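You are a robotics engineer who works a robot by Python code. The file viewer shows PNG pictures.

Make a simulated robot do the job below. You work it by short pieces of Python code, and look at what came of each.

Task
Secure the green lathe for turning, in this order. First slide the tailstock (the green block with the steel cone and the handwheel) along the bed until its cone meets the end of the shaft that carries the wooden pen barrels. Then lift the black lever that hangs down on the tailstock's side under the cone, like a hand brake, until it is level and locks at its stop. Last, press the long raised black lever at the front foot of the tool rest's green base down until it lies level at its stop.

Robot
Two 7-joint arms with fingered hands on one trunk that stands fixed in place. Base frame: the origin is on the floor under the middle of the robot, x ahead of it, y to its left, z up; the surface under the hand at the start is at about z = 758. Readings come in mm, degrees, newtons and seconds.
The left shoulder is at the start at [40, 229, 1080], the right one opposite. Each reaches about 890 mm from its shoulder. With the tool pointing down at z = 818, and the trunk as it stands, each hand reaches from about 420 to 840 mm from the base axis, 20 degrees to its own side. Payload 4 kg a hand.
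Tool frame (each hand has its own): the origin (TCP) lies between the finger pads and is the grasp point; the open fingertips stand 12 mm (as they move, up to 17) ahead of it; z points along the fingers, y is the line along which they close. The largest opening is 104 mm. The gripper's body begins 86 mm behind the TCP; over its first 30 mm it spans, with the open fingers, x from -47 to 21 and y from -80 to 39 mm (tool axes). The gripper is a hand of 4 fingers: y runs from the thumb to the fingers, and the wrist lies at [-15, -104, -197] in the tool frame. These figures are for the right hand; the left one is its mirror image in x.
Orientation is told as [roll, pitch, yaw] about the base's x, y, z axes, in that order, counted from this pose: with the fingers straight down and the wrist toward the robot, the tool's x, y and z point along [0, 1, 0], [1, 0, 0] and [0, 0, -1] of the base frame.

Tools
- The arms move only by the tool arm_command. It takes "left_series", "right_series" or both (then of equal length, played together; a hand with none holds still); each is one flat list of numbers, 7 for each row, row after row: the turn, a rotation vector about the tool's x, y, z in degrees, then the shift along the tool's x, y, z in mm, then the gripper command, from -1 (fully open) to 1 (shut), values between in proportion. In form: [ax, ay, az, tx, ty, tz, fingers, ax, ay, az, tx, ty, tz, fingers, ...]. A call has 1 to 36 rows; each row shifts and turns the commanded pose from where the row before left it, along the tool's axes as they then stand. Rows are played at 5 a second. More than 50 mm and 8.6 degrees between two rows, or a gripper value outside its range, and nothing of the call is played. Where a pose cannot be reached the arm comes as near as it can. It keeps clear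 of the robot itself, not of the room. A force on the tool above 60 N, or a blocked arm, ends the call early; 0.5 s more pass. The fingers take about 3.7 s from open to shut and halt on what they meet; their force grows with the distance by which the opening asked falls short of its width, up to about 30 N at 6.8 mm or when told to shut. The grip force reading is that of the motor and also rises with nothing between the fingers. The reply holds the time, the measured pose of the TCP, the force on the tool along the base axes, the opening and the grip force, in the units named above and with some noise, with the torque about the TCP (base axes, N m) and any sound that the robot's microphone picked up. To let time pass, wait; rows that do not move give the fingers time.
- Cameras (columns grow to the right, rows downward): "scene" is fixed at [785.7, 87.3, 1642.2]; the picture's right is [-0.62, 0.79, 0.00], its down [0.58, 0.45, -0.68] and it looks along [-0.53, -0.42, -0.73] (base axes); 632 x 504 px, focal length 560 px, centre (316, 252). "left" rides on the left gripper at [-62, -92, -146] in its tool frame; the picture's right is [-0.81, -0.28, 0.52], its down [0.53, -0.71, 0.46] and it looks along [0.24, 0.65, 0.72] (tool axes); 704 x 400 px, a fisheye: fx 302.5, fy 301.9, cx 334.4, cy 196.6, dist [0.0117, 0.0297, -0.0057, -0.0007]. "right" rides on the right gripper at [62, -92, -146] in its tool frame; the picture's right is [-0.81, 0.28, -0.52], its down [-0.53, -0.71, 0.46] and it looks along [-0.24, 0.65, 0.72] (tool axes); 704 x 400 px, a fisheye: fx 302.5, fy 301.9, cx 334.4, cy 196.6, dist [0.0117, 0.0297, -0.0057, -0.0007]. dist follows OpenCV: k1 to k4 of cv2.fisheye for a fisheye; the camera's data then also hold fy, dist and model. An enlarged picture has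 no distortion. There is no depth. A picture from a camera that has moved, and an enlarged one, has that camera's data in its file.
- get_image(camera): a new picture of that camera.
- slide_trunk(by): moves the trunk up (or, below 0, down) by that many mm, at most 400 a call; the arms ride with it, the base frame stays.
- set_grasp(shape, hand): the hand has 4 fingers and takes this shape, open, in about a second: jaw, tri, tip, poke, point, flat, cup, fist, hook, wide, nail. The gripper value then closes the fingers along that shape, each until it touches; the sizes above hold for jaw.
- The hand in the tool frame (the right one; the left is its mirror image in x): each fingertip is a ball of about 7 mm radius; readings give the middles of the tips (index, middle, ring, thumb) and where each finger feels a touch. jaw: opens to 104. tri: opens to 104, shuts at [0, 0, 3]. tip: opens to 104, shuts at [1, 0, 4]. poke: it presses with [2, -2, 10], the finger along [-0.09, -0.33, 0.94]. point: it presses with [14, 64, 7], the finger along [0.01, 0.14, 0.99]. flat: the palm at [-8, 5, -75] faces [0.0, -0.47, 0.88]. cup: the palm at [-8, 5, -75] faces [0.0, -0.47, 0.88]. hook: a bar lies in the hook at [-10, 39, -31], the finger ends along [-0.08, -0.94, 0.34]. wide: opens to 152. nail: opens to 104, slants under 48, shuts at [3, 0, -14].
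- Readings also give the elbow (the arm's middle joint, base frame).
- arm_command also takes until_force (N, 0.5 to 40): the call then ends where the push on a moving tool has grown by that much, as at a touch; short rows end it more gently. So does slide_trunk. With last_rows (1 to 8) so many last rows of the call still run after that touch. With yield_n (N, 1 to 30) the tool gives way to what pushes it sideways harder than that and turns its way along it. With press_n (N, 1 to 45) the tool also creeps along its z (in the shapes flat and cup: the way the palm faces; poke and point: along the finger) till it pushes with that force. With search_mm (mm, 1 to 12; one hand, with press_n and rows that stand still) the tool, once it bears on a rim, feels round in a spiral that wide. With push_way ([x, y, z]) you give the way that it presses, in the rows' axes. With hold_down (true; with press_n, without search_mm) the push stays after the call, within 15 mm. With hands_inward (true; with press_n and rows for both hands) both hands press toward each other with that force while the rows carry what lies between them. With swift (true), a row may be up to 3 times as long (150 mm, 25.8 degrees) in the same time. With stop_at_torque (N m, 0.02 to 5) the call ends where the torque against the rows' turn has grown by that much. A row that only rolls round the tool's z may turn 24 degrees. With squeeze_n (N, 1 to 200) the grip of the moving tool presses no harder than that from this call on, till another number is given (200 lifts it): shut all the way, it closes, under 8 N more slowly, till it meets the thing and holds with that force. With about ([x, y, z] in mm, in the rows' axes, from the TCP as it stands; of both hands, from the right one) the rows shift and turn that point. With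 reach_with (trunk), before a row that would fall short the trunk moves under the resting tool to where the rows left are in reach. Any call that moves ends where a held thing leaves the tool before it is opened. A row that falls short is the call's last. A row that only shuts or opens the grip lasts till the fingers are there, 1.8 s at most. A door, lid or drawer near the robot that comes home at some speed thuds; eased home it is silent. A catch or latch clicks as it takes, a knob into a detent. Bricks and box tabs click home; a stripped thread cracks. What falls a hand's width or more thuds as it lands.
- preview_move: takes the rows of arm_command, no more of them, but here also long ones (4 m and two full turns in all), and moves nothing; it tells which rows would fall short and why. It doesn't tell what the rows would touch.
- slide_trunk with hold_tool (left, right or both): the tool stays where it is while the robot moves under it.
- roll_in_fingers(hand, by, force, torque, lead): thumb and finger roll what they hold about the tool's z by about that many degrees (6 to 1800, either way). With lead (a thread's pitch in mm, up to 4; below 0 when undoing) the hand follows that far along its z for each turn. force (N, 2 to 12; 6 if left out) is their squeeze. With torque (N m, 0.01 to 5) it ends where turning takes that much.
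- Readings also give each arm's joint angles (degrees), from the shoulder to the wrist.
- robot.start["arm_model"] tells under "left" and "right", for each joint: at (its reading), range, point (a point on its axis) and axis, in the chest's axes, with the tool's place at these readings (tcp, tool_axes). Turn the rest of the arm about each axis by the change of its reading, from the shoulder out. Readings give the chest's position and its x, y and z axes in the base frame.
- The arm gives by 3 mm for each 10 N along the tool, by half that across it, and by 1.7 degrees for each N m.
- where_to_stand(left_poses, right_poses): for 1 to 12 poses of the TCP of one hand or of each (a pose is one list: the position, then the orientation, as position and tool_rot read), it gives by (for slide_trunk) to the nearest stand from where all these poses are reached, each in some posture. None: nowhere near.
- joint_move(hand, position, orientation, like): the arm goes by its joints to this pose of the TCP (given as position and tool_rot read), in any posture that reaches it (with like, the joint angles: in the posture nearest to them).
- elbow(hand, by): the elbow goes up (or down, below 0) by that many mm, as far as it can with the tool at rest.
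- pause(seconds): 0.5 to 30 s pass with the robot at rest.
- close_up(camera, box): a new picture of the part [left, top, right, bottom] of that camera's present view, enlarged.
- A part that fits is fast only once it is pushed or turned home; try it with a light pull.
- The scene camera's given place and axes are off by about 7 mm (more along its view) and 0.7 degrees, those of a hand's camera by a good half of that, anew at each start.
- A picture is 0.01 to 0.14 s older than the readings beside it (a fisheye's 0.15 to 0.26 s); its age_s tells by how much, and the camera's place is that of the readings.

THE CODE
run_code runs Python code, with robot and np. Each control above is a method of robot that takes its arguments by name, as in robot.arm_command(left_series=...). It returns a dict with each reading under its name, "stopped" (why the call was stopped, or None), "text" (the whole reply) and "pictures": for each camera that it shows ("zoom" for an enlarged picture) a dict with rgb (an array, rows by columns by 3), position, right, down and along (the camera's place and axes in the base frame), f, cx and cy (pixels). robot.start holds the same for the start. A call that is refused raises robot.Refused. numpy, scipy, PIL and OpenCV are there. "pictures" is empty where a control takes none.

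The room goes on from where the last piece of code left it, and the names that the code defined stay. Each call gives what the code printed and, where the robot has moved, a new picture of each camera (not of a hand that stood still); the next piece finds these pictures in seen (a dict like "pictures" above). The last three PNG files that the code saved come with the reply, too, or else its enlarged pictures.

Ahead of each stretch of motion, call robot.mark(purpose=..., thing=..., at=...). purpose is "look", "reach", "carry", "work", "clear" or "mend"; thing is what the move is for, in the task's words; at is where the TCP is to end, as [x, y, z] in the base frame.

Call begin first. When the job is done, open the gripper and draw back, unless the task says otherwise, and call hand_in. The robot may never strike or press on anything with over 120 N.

Request:
begin()

```text
The code runs in /workdir/runs/start0.
clock: 0.0
left_position: [444.8, -88.0, 1198.8]
left_tool_rot: [0.1, 0.0, 0.1]
left_contact_force: [-0.4, 0.1, -0.9]
left_wrist_torque: [-0.05, 0.01, 0.0]
left_width: 103.7
left_finger_force: 0.1
left_shape: jaw
left_fingertips: [[-6.2, 57.4, 3.1], [11.1, 59.4, 4.5], [27.3, 61.0, -0.4], [-0.5, -59.1, 2.6]]
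left_joint angles: [128.3, 4.6, -77.0, 86.5, 89.7, -103.1, 82.0]
left_elbow: [308.4, 226.3, 1299.4]
right_position: [289.3, -434.4, 1177.5]
right_tool_rot: [0.1, 0.0, 0.1]
right_contact_force: [-0.6, -0.1, -0.3]
right_wrist_torque: [-0.03, 0.02, 0.0]
right_width: 103.7
right_finger_force: 0.1
right_shape: jaw
right_fingertips: [[5.7, 58.2, 3.0], [-11.6, 59.9, 3.7], [-27.8, 59.7, 0.0], [-0.1, -58.6, 1.7]]
right_joint angles: [56.5, 118.4, -9.7, 118.4, 118.9, -86.6, 20.4]
right_elbow: [-78.4, -531.5, 1193.5]
trunk travel left (down, up): [-286.0, 221.0]
chest position: [14.4, -0.4, 1079.6]
chest axes: [[0.9999, 0.0003, -0.0132], [-0.0003, 1.0, 0.0], [0.0132, 0.0, 0.9999]]
at 0 s; pictures: scene, right, left
```

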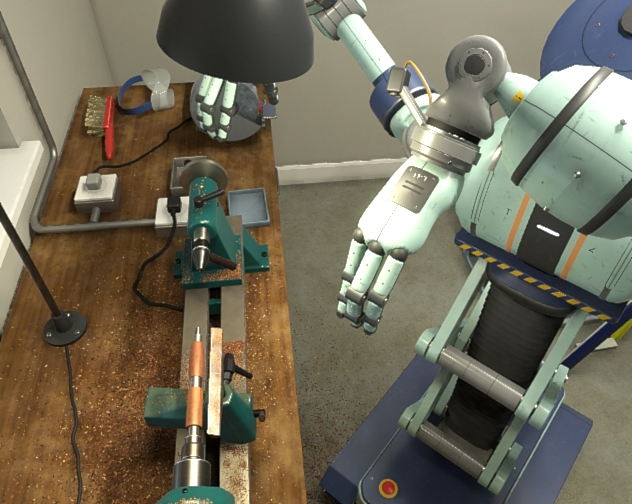

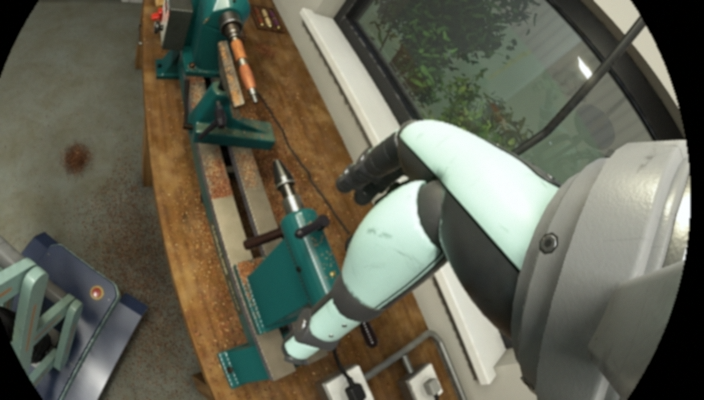

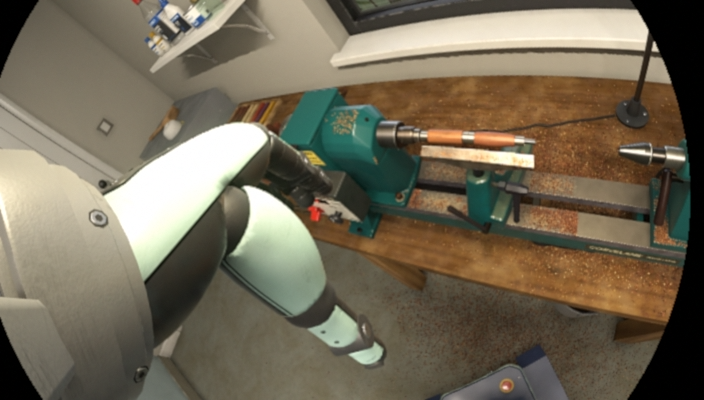

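```python
import json
print(robot.start.keys())
for k,v in robot.start.items():
    if k not in('pictures','text'): print(k,v)
for c,p in robot.start['pictures'].items():
    print(c,{k:(v if k!='rgb' else v.shape) for k,v in p.items()})
z1=robot.close_up(camera='scene',box=[150,150,310,310])
z2=robot.close_up(camera='scene',box=[130,310,300,480])
print({k:(v if k!='rgb' else v.shape) for k,v in z1['pictures']['zoom'].items()})
```

```text
dict_keys(['stopped', 'text', 'clock', 'left_position', 'left_tool_rot', 'left_contact_force', 'left_wrist_torque', 'left_width', 'left_finger_force', 'left_shape', 'left_fingertips', 'left_joint angles', 'left_elbow', 'right_position', 'right_tool_rot', 'right_contact_force', 'right_wrist_torque', 'right_width', 'right_finger_force', 'right_shape', 'right_fingertips', 'right_joint angles', 'right_elbow', 'trunk travel left (down, up)', 'chest position', 'chest axes', 'pictures', 'arm_model'])
stopped None
clock 0.0
left_position [444.8, -88.0, 1198.8]
left_tool_rot [0.1, 0.0, 0.1]
left_contact_force [-0.4, 0.1, -0.9]
left_wrist_torque [-0.05, 0.01, 0.0]
left_width 103.7
left_finger_force 0.1
left_shape jaw
left_fingertips [[-6.2, 57.4, 3.1], [11.1, 59.4, 4.5], [27.3, 61.0, -0.4], [-0.5, -59.1, 2.6]]
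left_joint angles [128.3, 4.6, -77.0, 86.5, 89.7, -103.1, 82.0]
left_elbow [308.4, 226.3, 1299.4]
right_position [289.3, -434.4, 1177.5]
right_tool_rot [0.1, 0.0, 0.1]
right_contact_force [-0.6, -0.1, -0.3]
right_wrist_torque [-0.03, 0.02, 0.0]
right_width 103.7
right_finger_force 0.1
right_shape jaw
right_fingertips [[5.7, 58.2, 3.0], [-11.6, 59.9, 3.7], [-27.8, 59.7, 0.0], [-0.1, -58.6, 1.7]]
right_joint angles [56.5, 118.4, -9.7, 118.4, 118.9, -86.6, 20.4]
right_elbow [-78.4, -531.5, 1193.5]
trunk travel left (down, up) [-286.0, 221.0]
chest position [14.4, -0.4, 1079.6]
chest axes [[0.9999, 0.0003, -0.0132], [-0.0003, 1.0, 0.0], [0.0132, 0.0, 0.9999]]
arm_model {'left': {'at': [128.25, 4.59, -77.0, 86.55, 89.67, -103.12, 81.96], 'range': [[-66.0, 170.0], [-23.0, 147.0], [-147.0, 147.0], [2.0, 144.0], [-164.0, 164.0], [-115.0, 115.0], [-172.0, 172.0]], 'point': [[25.7, 158.0, 0.7], [25.7, 228.9, 0.7], [105.8, 237.2, 65.6], [290.1, 227.0, 223.7], [310.3, 133.8, 268.7], [302.9, -73.1, 324.8], [337.2, -73.1, 281.7]], 'axis': [[0.0, -1.0, 0.0], [-0.6294, 0.0, 0.7771], [-0.7746, -0.08, -0.6274], [0.6273, -0.2243, -0.7458], [0.0343, 0.9646, -0.2613], [-0.7744, -0.1397, -0.6171], [-0.623, -0.0013, 0.7822]], 'slides': [False, False, False, False, False, False, False], 'tcp': [412.7, -87.9, 130.4], 'tool_axes': [[-0.0007, 1.0, 0.0011], [0.9996, 0.0007, 0.0268], [0.0268, 0.0011, -0.9996]]}, 'right': {'at': [56.5, 118.43, -9.66, 118.44, 118.88, -86.65, 20.45], 'range': [[-66.0, 170.0], [-23.0, 147.0], [-147.0, 147.0], [2.0, 144.0], [-164.0, 164.0], [-115.0, 115.0], [-172.0, 172.0]], 'point': [[25.7, -157.9, 0.7], [25.7, -228.9, 0.7], [-15.7, -319.8, 27.3], [-92.3, -534.3, 112.2], [-15.9, -523.8, 184.1], [149.0, -449.0, 299.2], [183.3, -448.9, 256.1]], 'axis': [[0.0, -1.0, 0.0],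 [-0.5408, 0.0, -0.8412], [-0.4004, -0.8794, 0.2575], [-0.6385, 0.4693, 0.61], [0.7687, 0.3486, 0.5363], [0.2741, -0.9371, 0.2161], [0.6219, 0.0013, -0.7831]], 'slides': [False, False, False, False, False, False, False], 'tcp': [258.5, -433.7, 104.7], 'tool_axes': [[-0.0006, 1.0, 0.0012], [0.9997, 0.0005, 0.0254], [0.0254, 0.0013, -0.9997]]}}
scene {'position': array([ 785.7,   87.3, 1642.2]), 'right': array([-0.6161,  0.7876,  0.    ]), 'down': array([ 0.5788,  0.4528, -0.6782]), 'along': array([-0.5342, -0.4179, -0.7349]), 'f': 560.0, 'cx': 316.0, 'cy': 252.0, 'age_s': 0.047, 'rgb': (504, 632, 3)}
right {'position': array([ 195.3, -372.9, 1324.5]), 'right': array([ 0.2777, -0.8102,  0.5163]), 'down': array([-0.7126, -0.5341, -0.4548]), 'along': array([ 0.6442, -0.2416, -0.7257]), 'f': 302.5, 'cx': 334.4, 'cy': 196.6, 'fy': 301.9, 'dist': array([ 0.0117,  0.0297, -0.0057, -0.0007]), 'model': 'fisheye', 'age_s': 0.179, 'rgb': (400, 704, 3)}
left {'position': array([ 352.9, -150.3, 1347. ]), 'right': array([-0.2727, -0.8096, -0.5198]), 'down': array([-0.7135,  0.5326, -0.4553]), 'along': array([ 0.6455,  0.2467, -0.7228]), 'f': 302.5, 'cx': 334.4, 'cy': 196.6, 'fy': 301.9, 'dist': array([ 0.0117,  0.0297, -0.0057, -0.0007]), 'model': 'fisheye', 'age_s': 0.243, 'rgb': (400, 704, 3)}
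{'position': array([ 785.7,   87.3, 1642.2]), 'right': array([-0.6161,  0.7876,  0.    ]), 'down': array([ 0.5788,  0.4528, -0.6782]), 'along': array([-0.5342, -0.4179, -0.7349]), 'f': 1764.0, 'cx': 586.9, 'cy': 321.3, 'age_s': 0.047, 'rgb': (504, 632, 3)}
at 0 s; pictures: 002_zoom.png, 003_zoom.png
```

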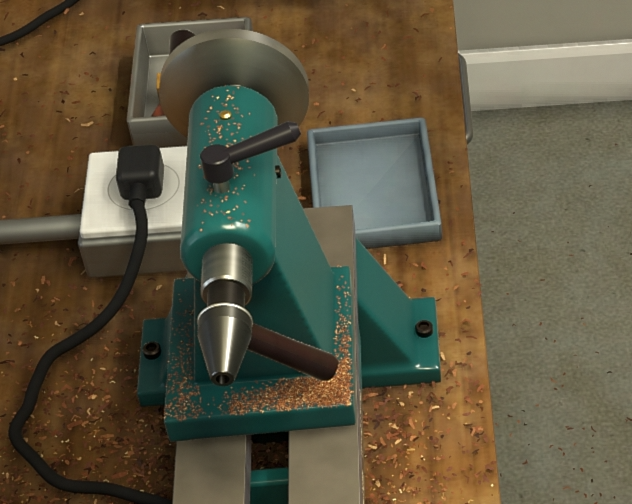

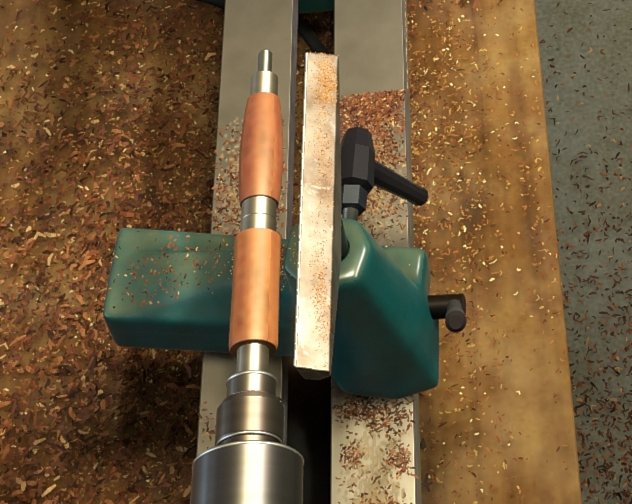

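```python
zl1=robot.close_up(camera='left',box=[410,110,570,250])
zl2=robot.close_up(camera='left',box=[580,110,704,270])
zr1=robot.close_up(camera='right',box=[210,140,390,390])
for z in (zl1,zl2,zr1):
    print({k:(v if k!='rgb' else v.shape) for k,v in z['pictures']['zoom'].items()})
```

```text
{'position': array([ 352.9, -150.3, 1347. ]), 'right': array([-0.2727, -0.8096, -0.5198]), 'down': array([-0.7135,  0.5326, -0.4553]), 'along': array([ 0.6455,  0.2467, -0.7228]), 'f': 952.1, 'cx': -243.0, 'cy': 420.8, 'age_s': 0.243, 'rgb': (704, 704, 3)}
{'position': array([ 352.9, -150.3, 1347. ]), 'right': array([-0.2727, -0.8096, -0.5198]), 'down': array([-0.7135,  0.5326, -0.4553]), 'along': array([ 0.6455,  0.2467, -0.7228]), 'f': 164.1, 'cx': 351.9, 'cy': 351.9, 'age_s': 0.243, 'rgb': (704, 704, 3)}
{'position': array([ 195.3, -372.9, 1324.5]), 'right': array([ 0.2777, -0.8102,  0.5163]), 'down': array([-0.7126, -0.5341, -0.4548]), 'along': array([ 0.6442, -0.2416, -0.7257]), 'f': 714.9, 'cx': 455.2, 'cy': 143.3, 'age_s': 0.179, 'rgb': (704, 704, 3)}
at 0 s; pictures: 004_zoom.png, 005_zoom.png, 006_zoom.png
```

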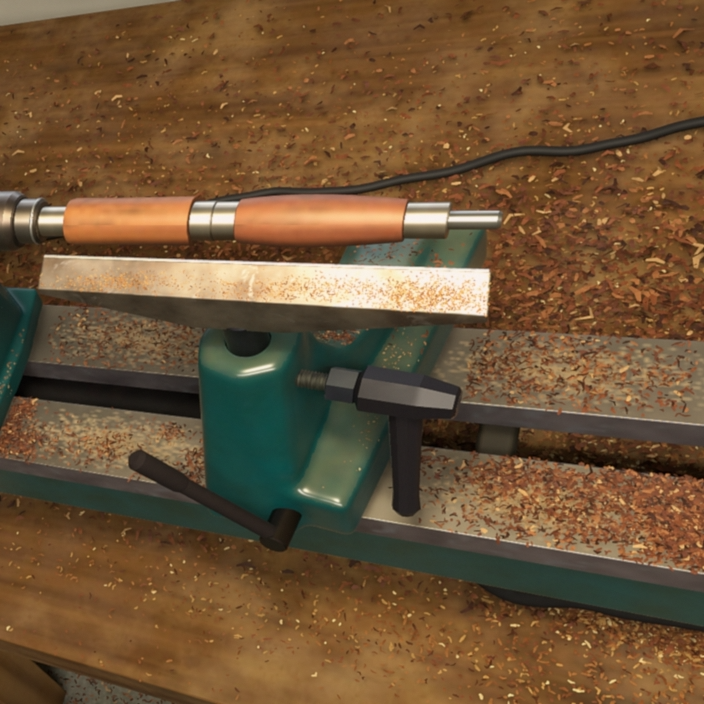

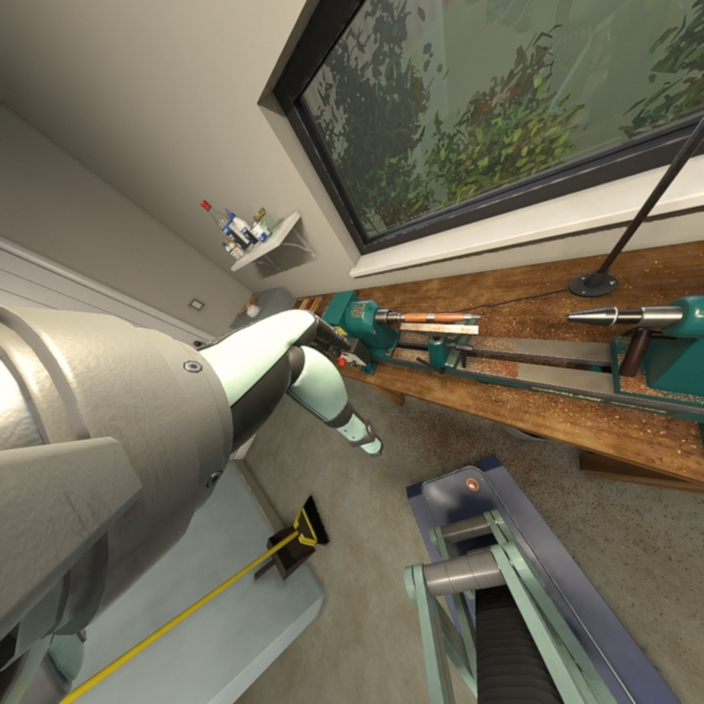

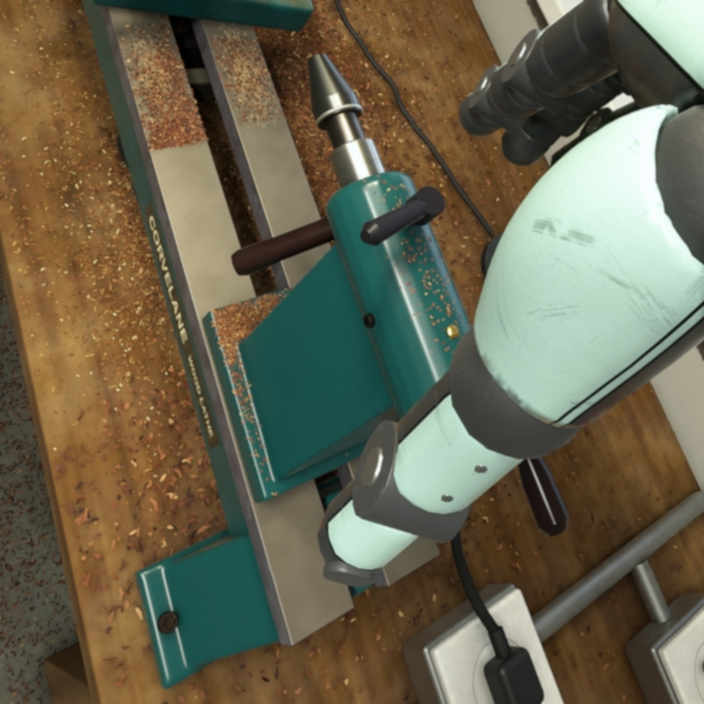

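```python
zr2=robot.close_up(camera='right',box=[160,50,300,190])
zr3=robot.close_up(camera='right',box=[225,150,345,280])
z3=robot.close_up(camera='scene',box=[100,0,400,240])
for z in (zr2,zr3,z3):
    print({k:(v if k!='rgb' else v.shape) for k,v in z['pictures']['zoom'].items()})
```

```text
{'position': array([ 195.3, -372.9, 1324.5]), 'right': array([ 0.2777, -0.8102,  0.5163]), 'down': array([-0.7126, -0.5341, -0.4548]), 'along': array([ 0.6442, -0.2416, -0.7257]), 'f': 1197.4, 'cx': 840.8, 'cy': 719.1, 'age_s': 0.179, 'rgb': (704, 704, 3)}
{'position': array([ 195.3, -372.9, 1324.5]), 'right': array([ 0.2777, -0.8102,  0.5163]), 'down': array([-0.7126, -0.5341, -0.4548]), 'along': array([ 0.6442, -0.2416, -0.7257]), 'f': 1537.3, 'cx': 622.1, 'cy': 249.2, 'age_s': 0.179, 'rgb': (704, 704, 3)}
{'position': array([ 785.7,   87.3, 1642.2]), 'right': array([-0.6161,  0.7876,  0.    ]), 'down': array([ 0.5788,  0.4528, -0.6782]), 'along': array([-0.5342, -0.4179, -0.7349]), 'f': 1176.0, 'cx': 454.6, 'cy': 529.2, 'age_s': 0.047, 'rgb': (504, 632, 3)}
at 0 s; pictures: 007_zoom.png, 008_zoom.png, 009_zoom.png
```

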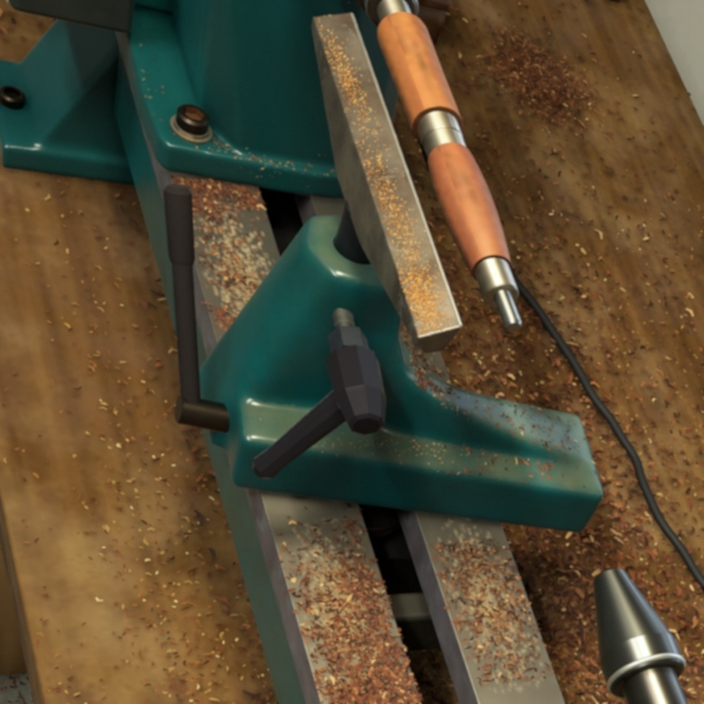

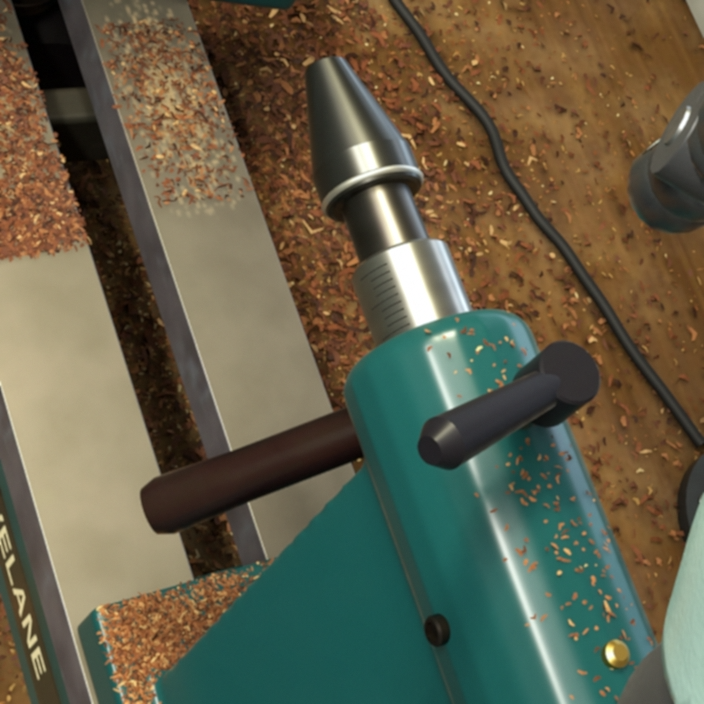

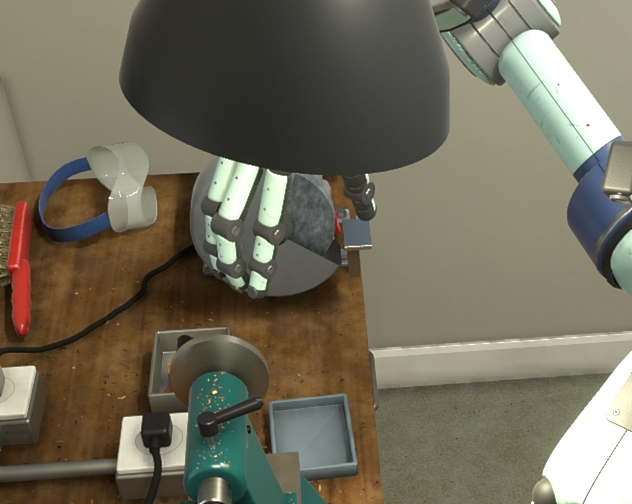

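```python
import cv2
from PIL import Image, ImageDraw
from scipy.spatial.transform import Rotation as Rot
def P(z): return z['pictures']['zoom']
def ray(p,u,v):
    if p.get('model')=='fisheye':
        K=np.array([[p['f'],0,p['cx']],[0,p['fy'],p['cy']],[0,0,1.]])
        xy=cv2.fisheye.undistortPoints(np.array([[[u,v]]],float),K,np.array(p['dist'],float))[0,0]
    else: xy=((u-p['cx'])/p['f'],(v-p['cy'])/p['f'])
    d=xy[0]*np.array(p['right'])+xy[1]*np.array(p['down'])+np.array(p['along'])
    return np.array(p['position'],float),d/np.linalg.norm(d)
def proj(p,X):
    d=np.array(X,float)-p['position']
    c=np.array([d@p['right'],d@p['down'],d@p['along']])
    if p.get('model')=='fisheye':
        r=np.hypot(c[0],c[1]);th=np.arctan2(r,c[2]);k=p['dist']
        td=th*(1+k[0]*th**2+k[1]*th**4+k[2]*th**6+k[3]*th**8)
        return np.array([p['cx']+p['f']*td*c[0]/r,p['cy']+p['fy']*td*c[1]/r])
    return np.array([p['cx']+p['f']*c[0]/c[2],p['cy']+p['f']*c[1]/c[2]])
def tri(*obs):
    A=np.zeros((3,3));b=np.zeros(3);rs=[]
    for p,u,v in obs:
        o,d=ray(p,u,v);M=np.eye(3)-np.outer(d,d);A+=M;b+=M@o;rs.append((o,M))
    X=np.linalg.solve(A,b)
    return X.round(1),[round(float(np.linalg.norm(M@(X-o))),1) for o,M in rs]
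def onz(p,u,v,z):
    o,d=ray(p,u,v);return o+d*(z-o[2])/d[2]
np.set_printoptions(suppress=True,precision=2,linewidth=160)
zl3=robot.close_up(camera='left',box=[610,130,680,250])
print({k:(v if k!='rgb' else v.shape) for k,v in P(zl3).items()})
S0=robot.start['pictures']
print('shaft end',tri((P(z2),265,51),(P(zl1),501,218),(P(zr2),514,326)))
print('cone tip',tri((P(z1),222,378),(P(zr3),325,62),(S0['left'],619,151)))
print('TS lever end',tri((P(z1),333,369),(P(zr3),152,507)))
print('banjo lever end',tri((P(z2),456,321),(P(zl1),135,459),(P(zr2),178,190)))
print('banjo lever hub',tri((P(z2),462,305),(P(zl1),274,540),(P(zr2),182,411)))
print('quill lever hub',tri((P(z1),216,156),(P(zr3),570,373)))
print('quill lever end',tri((P(z1),297,131),(P(zr3),428,449)))
print('oil',tri((P(z1),225,115),(P(zr3),617,654)))
print('screw',tri((P(z1),278,172),(P(zr3),436,630)))
print('foot bolt',tri((P(z1),424,327),(P(zr1),167,622)))
print('base corner front',tri((P(z1),353,403),(P(zr3),97,609)))
print('bed end corner',tri((P(z1),353,207),(P(zr1),291,644)))
print('rest corner',tri((P(z2),306,54),(P(zl1),490,270),(P(zr2),462,326)))
print('rest corner2',tri((P(z2),338,55),(P(zl1),488,316),(P(zr2),418,338)))
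```

```text
{'position': array([ 352.9, -150.3, 1347. ]), 'right': array([-0.27, -0.81, -0.52]), 'down': array([-0.71,  0.53, -0.46]), 'along': array([ 0.65,  0.25, -0.72]), 'f': 938.5, 'cx': -1156.5, 'cy': 388.8, 'age_s': 0.243, 'rgb': (704, 704, 3)}
shaft end (array([ 538.6, -307.9, 1018.5]), [0.6, 1.2, 1.3])
cone tip (array([ 463.9, -381.7, 1018. ]), [1.8, 1.1, 2.4])
TS lever end (array([ 377.3, -406.9,  926.2]), [0.8, 0.8])
banjo lever end (array([ 562.6, -173.1,  956.6]), [2.7, 0.8, 2.0])
banjo lever hub (array([ 530.8, -205.4,  882.9]), [2.0, 0.4, 2.2])
quill lever hub (array([ 388.5, -457.4, 1061.2]), [2.4, 2.4])
quill lever end (array([ 352.8, -435.6, 1063.8]), [1.5, 1.5])
oil (array([ 347.6, -498.5, 1038.4]), [2.5, 2.5])
screw (array([ 344.4, -466.6, 1012.9]), [1.8, 1.8])
foot bolt (array([ 219.9, -495.6,  764.6]), [0.6, 0.6])
base corner front (array([ 363.1, -411.7,  880.9]), [0.9, 0.9])
bed end corner (array([ 227.1, -544.6,  853.9]), [2.3, 2.3])
rest corner (array([ 526.5, -294.5, 1014.8]), [0.8, 1.4, 1.3])
rest corner2 (array([ 515.4, -285.7, 1009. ]), [0.9, 1.3, 1.5])
at 0 s; pictures: 010_zoom.png
```

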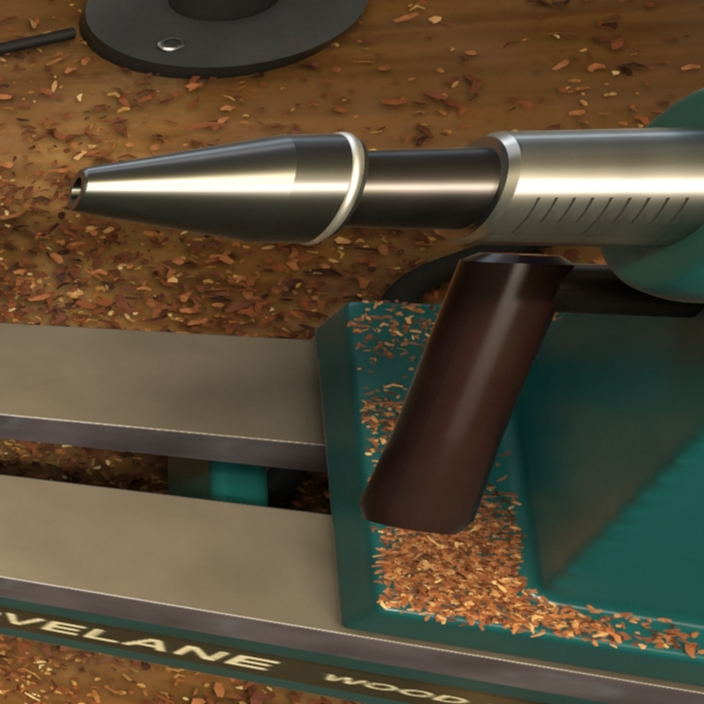

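```python
# bed direction from front way's edge
for nm,p,pts in [('z1 front edge',P(z1),[(353,207),(362,503)]),('z2 front edge',P(z2),[(403,0),(421,500)]),('zr1',P(zr1),[(291,644),(106,10)]),('zl1',P(zl1),[(0,460),(703,570)])]:
    a,b=[onz(p,*q,856) for q in pts]; d=b-a
    print(nm,a,b,np.degrees(np.arctan2(d[1],d[0]))%180)
ang=np.radians(45.0)
U=np.array([np.cos(ang),np.sin(ang),0]);V=np.array([-np.sin(ang),np.cos(ang),0]);Z=np.array([0,0,1.])
O=np.array([538.6,-307.9,0]);RL=np.array([U,V,Z]).T
def L(X): return RL.T@(np.array(X,float)-O)
def B(x): return O+RL@np.array(x,float)
def T(nm,*obs):
    X,e=tri(*obs);print(nm,L(X).round(1),e);return L(X)
T('shaft end',(P(z2),265,51),(P(zl1),501,218),(P(zr2),514,326))
T('cone tip',(P(z1),222,378),(P(zr3),325,62),(P(zl3),77,190))
T('TS lever end',(P(z1),333,369),(P(zr3),152,507),(P(zl3),417,520))
T('banjo lever end',(P(z2),456,321),(P(zl1),135,459),(P(zr2),178,190))
T('banjo lever hub',(P(z2),462,305),(P(zl1),274,540),(P(zr2),182,411))
T('quill lever hub',(P(z1),216,156),(P(zr3),570,373))
T('quill lever end',(P(z1),297,131),(P(zr3),428,449))
T('oil',(P(z1),225,115),(P(zr3),617,654))
T('screw',(P(z1),278,172),(P(zr3),436,630))
T('foot bolt',(P(z1),424,327),(P(zr1),167,622))
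T('base corner front',(P(z1),353,403),(P(zr3),97,609),(P(zl3),380,607))
T('base corner back',(P(z1),165,420),(P(zl3),351,303))
T('base corner rear front',(P(z1),349,267),(P(zr1),267,496))
T('bed end corner',(P(z1),353,207),(P(zr1),291,644))
T('body foot front',(P(z1),333,350),(P(zr3),158,680),(P(zl3),545,594))
T('handwheel handle',(P(z1),183,35),(P(zr1),555,527))
T('lamp base',(S0['scene'],64,328),(S0['left'],632,114))
za=robot.close_up(camera='scene',box=[180,215,250,290])
zb=robot.close_up(camera='scene',box=[170,150,250,225])
zc=robot.close_up(camera='right',box=[240,250,390,370])
```

```text
z1 front edge [ 228.14 -540.42  856.  ] [ 398.8 -373.5  856. ] 44.36573683272201
z2 front edge [ 399.6  -373.34  856.  ] [ 608.29 -167.27  856.  ] 44.6381848501433
zr1 [ 228.07 -545.98  856.  ] [ 531.78 -239.79  856.  ] 45.23224380310293
zl1 [ 659.85 -115.48  856.  ] [ 451.33 -327.97  856.  ] 45.53977242937739
shaft end [   0.     0.  1018.5] [0.6, 1.2, 1.3]
cone tip [-104.9    0.6 1018. ] [1.8, 1.0, 2.4]
TS lever end [-185.5   43.8  928.2] [2.9, 0.9, 3.6]
banjo lever end [112.3  78.3 956.6] [2.7, 0.8, 2.0]
banjo lever hub [ 67.   78.  882.9] [2.0, 0.4, 2.2]
quill lever hub [-211.8    0.4 1061.2] [2.4, 2.4]
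quill lever end [-221.7   41.1 1063.8] [1.5, 1.5]
oil [-269.8    0.3 1038.4] [2.5, 2.5]
screw [-249.5   25.1 1012.9] [1.8, 1.8]
foot bolt [-358.1   92.6  764.6] [0.6, 0.6]
base corner front [-198.3   50.6  882. ] [2.0, 0.5, 2.0]
base corner back [-198.7  -54.2  881.5] [1.7, 1.7]
base corner rear front [-309.1   50.3  878. ] [2.2, 2.2]
bed end corner [-387.6   52.9  853.9] [2.3, 2.3]
body foot front [-223.4   43.2  894.9] [1.9, 1.1, 2.3]
handwheel handle [-370.   -28.4 1016.4] [2.9, 2.9]
lamp base [-216.3 -296.8  760.8] [0.3, 0.3]
at 0 s; pictures: 011_zoom.png, 012_zoom.png, 013_zoom.png
```

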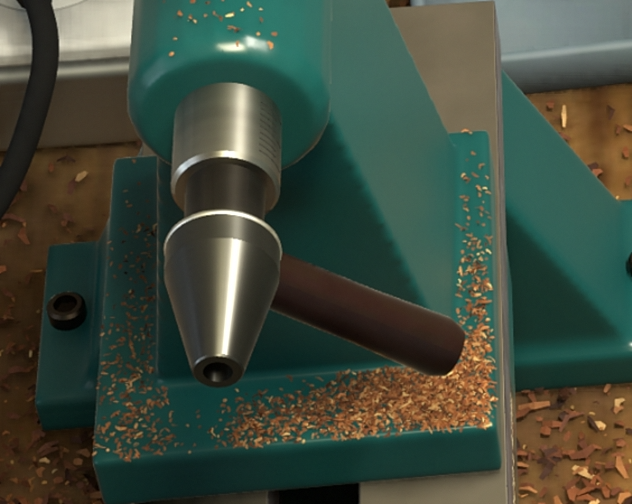

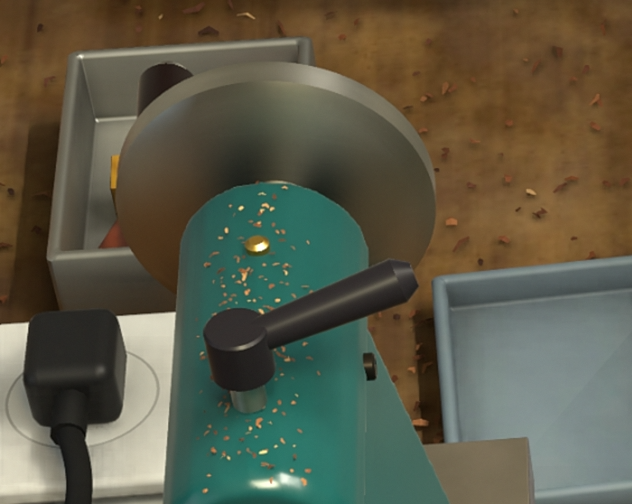

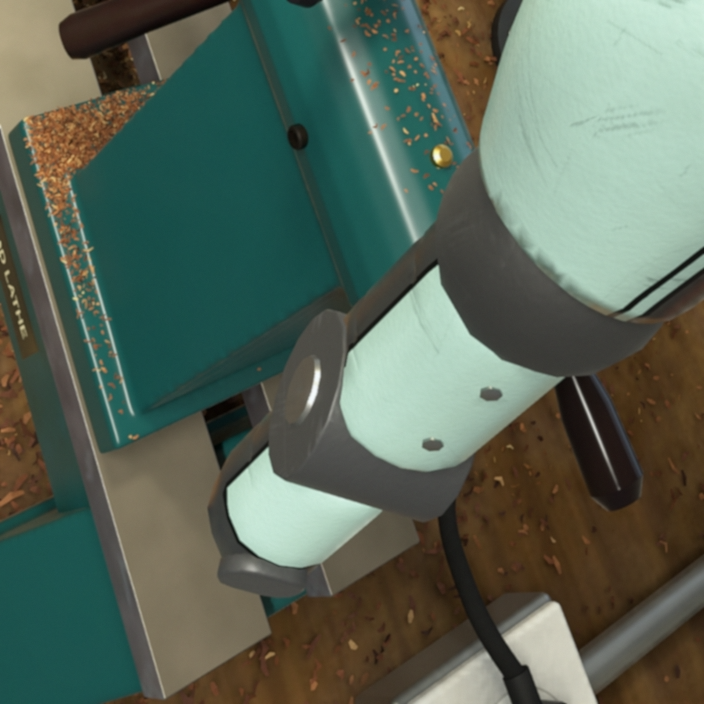

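```python
def onplane(p,u,v,ax,val):
    o,d=ray(p,u,v);o=L(o);d=RL.T@d
    return (o+d*(val-o[ax])/d[ax]).round(1)
for nm,p,q in [('lever top end',P(zl3),(517,258)),('lever end',P(zl3),(417,520)),('lever end za',P(za),(452,348)),('lever za mid',P(za),(280,283)),('lever zr3 end',P(zr3),(152,507)),('lever zr3 mid',P(zr3),(354,433))]:
    print(nm,[onplane(p,*q,0,uu) for uu in(-180,-185,-190)])
zw=robot.close_up(camera='right',box=[400,0,704,200])
print({k:(v if k!='rgb' else v.shape) for k,v in P(zw).items()})
zs=robot.close_up(camera='scene',box=[0,0,340,360])
```

```text
lever top end [array([-180. ,    0.8,  992.2]), array([-185. ,   -6.8,  981.1]), array([-190. ,  -14.3,  970.1])]
lever end [array([-180. ,   52.7,  950.8]), array([-185. ,   46.8,  938.4]), array([-190. ,   40.8,  926.1])]
lever end za [array([-180. ,   45. ,  931.2]), array([-185. ,   44.5,  925.6]), array([-190.,   44.,  920.])]
lever za mid [array([-180. ,    6.2,  960.7]), array([-185. ,    5.5,  955.3]), array([-190. ,    4.7,  949.9])]
lever zr3 end [array([-180. ,   37.2,  910.4]), array([-185. ,   44.5,  929.5]), array([-190. ,   51.9,  948.5])]
lever zr3 mid [array([-180. ,  -15. ,  938.3]), array([-185. ,   -5.2,  956.1]), array([-190. ,    4.5,  973.9])]
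{'position': array([ 195.3, -372.9, 1324.5]), 'right': array([ 0.28, -0.81,  0.52]), 'down': array([-0.71, -0.53, -0.45]), 'along': array([ 0.64, -0.24, -0.73]), 'f': 230.3, 'cx': 210.0, 'cy': 493.8, 'age_s': 0.179, 'rgb': (704, 704, 3)}
at 0 s; pictures: 014_zoom.png, 015_zoom.png
```

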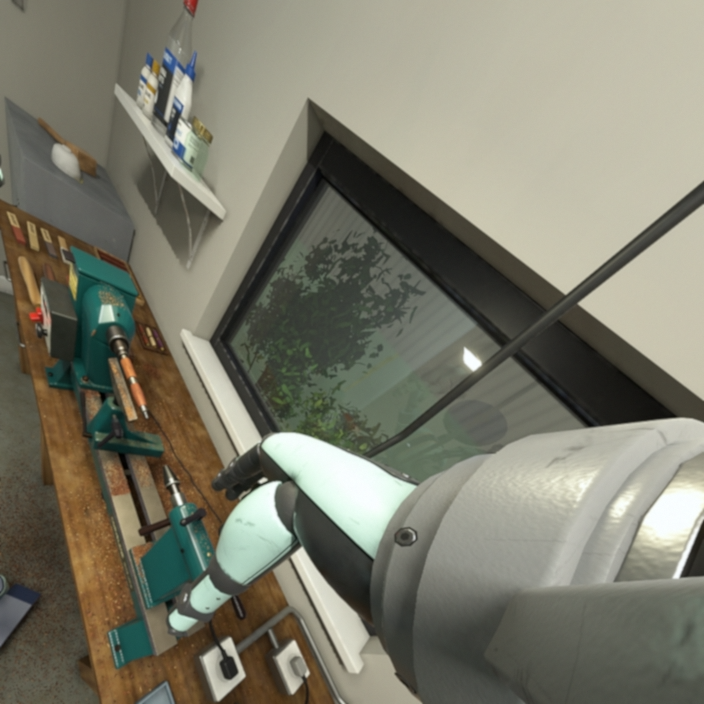

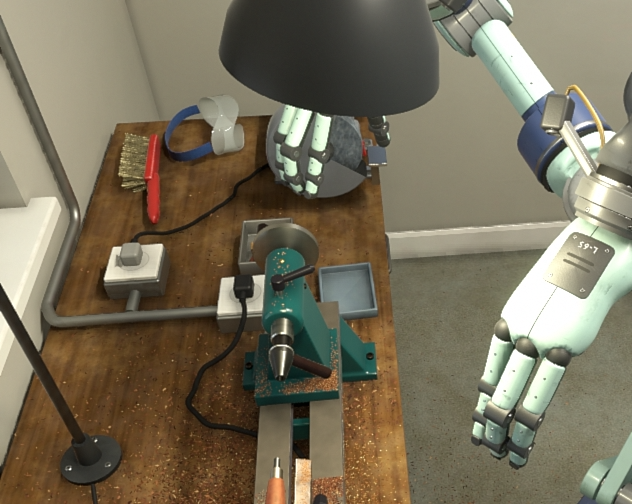

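```python
o,d1=ray(P(zw),392,442);o,d2=ray(P(zw),703,190)
n=np.cross(d1,d2);n/=np.linalg.norm(n)
base=B([-216.3,-296.8,760])
t=np.linalg.lstsq(d1[:2,None],(base-o)[:2],rcond=None)[0][0];print('knee',L(o+t*d1))
# rim circle fit for assumed heights
rim=[(220,52),(226,70),(245,87),(275,102),(315,112),(360,116),(400,112),(425,103),(438,88)]
for zz in (1300,1350,1400,1450,1500):
    pts=np.array([onz(P(zs),*q,zz) for q in rim])[:,:2]
    A=np.c_[2*pts,np.ones(len(pts))];s=np.linalg.lstsq(A,(pts**2).sum(1),rcond=None)[0]
    c=s[:2];r=np.sqrt(s[2]+c@c)
    ztop=o[2]-(n[:2]@(c-o[:2]))/n[2]
    print(zz,c,L([*c,zz]),'r',r,'res',np.std(np.linalg.norm(pts-c,axis=1)),'arm plane z above',ztop)
zw2=robot.close_up(camera='right',box=[0,0,704,400])
print({k:(v if k!='rgb' else v.shape) for k,v in P(zw2).items()})
for nm in ('left_position','right_position','left_elbow','right_elbow'): print(nm,L(robot.start[nm]))
print('shoulders',L([40,229,1080]),L([40,-229,1080]))
```

```text
knee [-216.24 -296.79 1240.31]
1300 [ 286.13 -409.78] [-250.57  106.48 1300.  ] r 116.38121224823145 res 4.524392270861289 arm plane z above 1431.6820148487018
1350 [ 359.12 -337.15] [-147.59  106.23 1350.  ] r 99.37635949389129 res 3.8633180057008785 arm plane z above 1938.6760769709063
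1400 [ 432.12 -264.52] [ -44.62  105.97 1400.  ] r 82.37150673992126 res 3.202243740525265 arm plane z above 2445.670139090426
1450 [ 505.11 -191.89] [  58.35  105.71 1450.  ] r 65.36665398600181 res 2.541169475347211 arm plane z above 2952.664201209517
1500 [ 578.1  -119.26] [ 161.32  105.45 1500.  ] r 48.36180123210263 res 1.880095210168374 arm plane z above 3459.6582633284806
{'position': array([ 195.3, -372.9, 1324.5]), 'right': array([ 0.28, -0.81,  0.52]), 'down': array([-0.71, -0.53, -0.45]), 'along': array([ 0.64, -0.24, -0.73]), 'f': 164.1, 'cx': 351.9, 'cy': 351.9, 'age_s': 0.179, 'rgb': (704, 704, 3)}
left_position [  89.17  221.82 1198.8 ]
right_position [-265.73   86.83 1177.5 ]
left_elbow [ 214.96  540.51 1299.4 ]
right_elbow [-594.39  278.18 1193.5 ]
shoulders [  27.08  732.21 1080.  ] [-296.77  408.35 1080.  ]
at 0 s; pictures: 016_zoom.png
```

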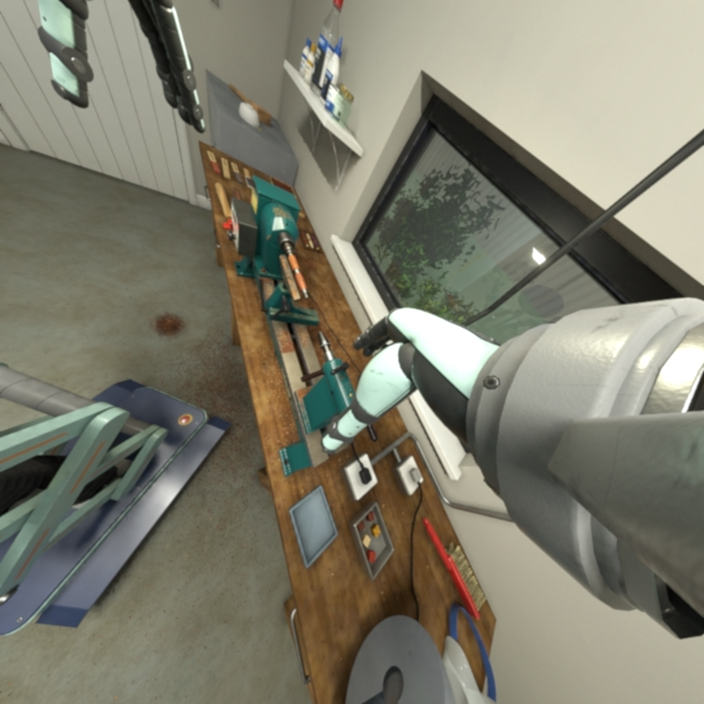

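```python
print('body foot front', onplane(P(zc),75,178,2,881),onplane(P(z1),333,350,2,881),onplane(P(zl3),545,594,2,881))
print('body foot rear', onplane(P(zc),137,413,2,881))
print('base corners', onplane(P(zc),24,120,2,881),onplane(P(zc),117,447,2,881),onplane(P(za),487,131,2,881),onplane(P(za),498,432,2,881),onplane(P(za),95,452,2,881))
for vv in (15,20,25): print('body top rear',onplane(P(zc),337,288,1,vv),'top front',onplane(P(zr3),362,468,1,vv))
print('front slope edge in scene',[onplane(P(z1),*q,0,-218) for q in [(333,350),(300,290),(275,245)]])
print('rear slope edge in scene',[onplane(P(z1),*q,0,-298) for q in [(331,268),(305,215),(280,165)]])
for uu in(-290,-300,-310): print('wheel',[onplane(P(zb),*q,0,uu) for q in [(118,200),(436,205),(277,80)]])
print('barrel end', onplane(P(zb),272,182,2,1041), 'barrel sides',onplane(P(zb),180,260,2,1018),onplane(P(zb),367,260,2,1018))
T('clamp head end',(P(z2),357,130),(P(zl1),459,398),(P(zr2),366,424))
T('clamp handle end',(P(z2),424,198),(P(zl1),406,511),(P(zr2),259,467))
T('clamp screw root',(P(z2),350,218),(P(zl1),299,380),(P(zr2),342,314))
T('banjo foot corner',(P(z2),424,252),(P(zl1),345,505),(P(zr2),250,440))
T('banjo top front corner(-u)',(P(z2),362,255),(P(zl1),278,368),(P(zr2),335,272))
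T('lever shaft root',(P(z2),430,306),(P(zl1),288,517),(P(zr2),226,417))
print('bench edge',onplane(S0['scene'],305,500,2,758),onplane(S0['scene'],277,170,2,758))
zd=robot.close_up(camera='left',box=[300,140,440,250])
ze=robot.close_up(camera='right',box=[140,0,250,100])
zf=robot.close_up(camera='left',box=[440,165,520,240])
```

```text
body foot front [-222.8   38.5  881. ] [-238.5   41.4  881. ] [-227.    37.4  881. ]
body foot rear [-303.7   41.4  881. ]
base corners [-197.8   49.9  881. ] [-310.8   50.9  881. ] [-305.6   52.6  881. ] [-193.8   52.1  881. ] [-199.7  -53.   881. ]
body top rear [-291.6   15.   990.5] top front [-204.    15.   990.8]
body top rear [-291.5   20.   999.7] top front [-206.3   20.  1000. ]
body top rear [-291.4   25.  1008.9] top front [-208.6   25.  1009.2]
front slope edge in scene [array([-218. ,   43.3,  903.6]), array([-218. ,   30.8,  953.9]), array([-218. ,   22. ,  989.2])]
rear slope edge in scene [array([-298. ,   42.4,  888.4]), array([-298. ,   32.2,  933.5]), array([-298. ,   22.9,  973.4])]
wheel [array([-290. ,  -32. , 1037.4]), array([-290. ,   45.4, 1027.9]), array([-290. ,   11.9, 1070.7])]
wheel [array([-300. ,  -33.8, 1029.3]), array([-300. ,   44.6, 1019.7]), array([-300. ,   10.7, 1063. ])]
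wheel [array([-310. ,  -35.7, 1021.2]), array([-310. ,   43.8, 1011.4]), array([-310. ,    9.4, 1055.3])]
barrel end [-288.     6.4 1041. ] barrel sides [-288.4  -19.9 1018. ] [-282.7   26.9 1018. ]
clamp head end [  5.7  35.  954.4] [1.2, 1.3, 2.3]
clamp handle end [ 19.2  63.4 907.9] [1.7, 1.1, 1.8]
clamp screw root [ 57.   32.7 957.6] [2.9, 1.8, 1.5]
banjo foot corner [ 42.1  60.4 895.7] [0.9, 0.8, 1.2]
banjo top front corner(-u) [ 71.6  33.2 960. ] [4.4, 5.7, 2.6]
lever shaft root [ 64.7  62.9 881.2] [2.5, 1.8, 1.2]
bench edge [153.  124.6 758. ] [-642.7  141.1  758. ]
at 0 s; pictures: 017_zoom.png, 018_zoom.png, 019_zoom.png
```

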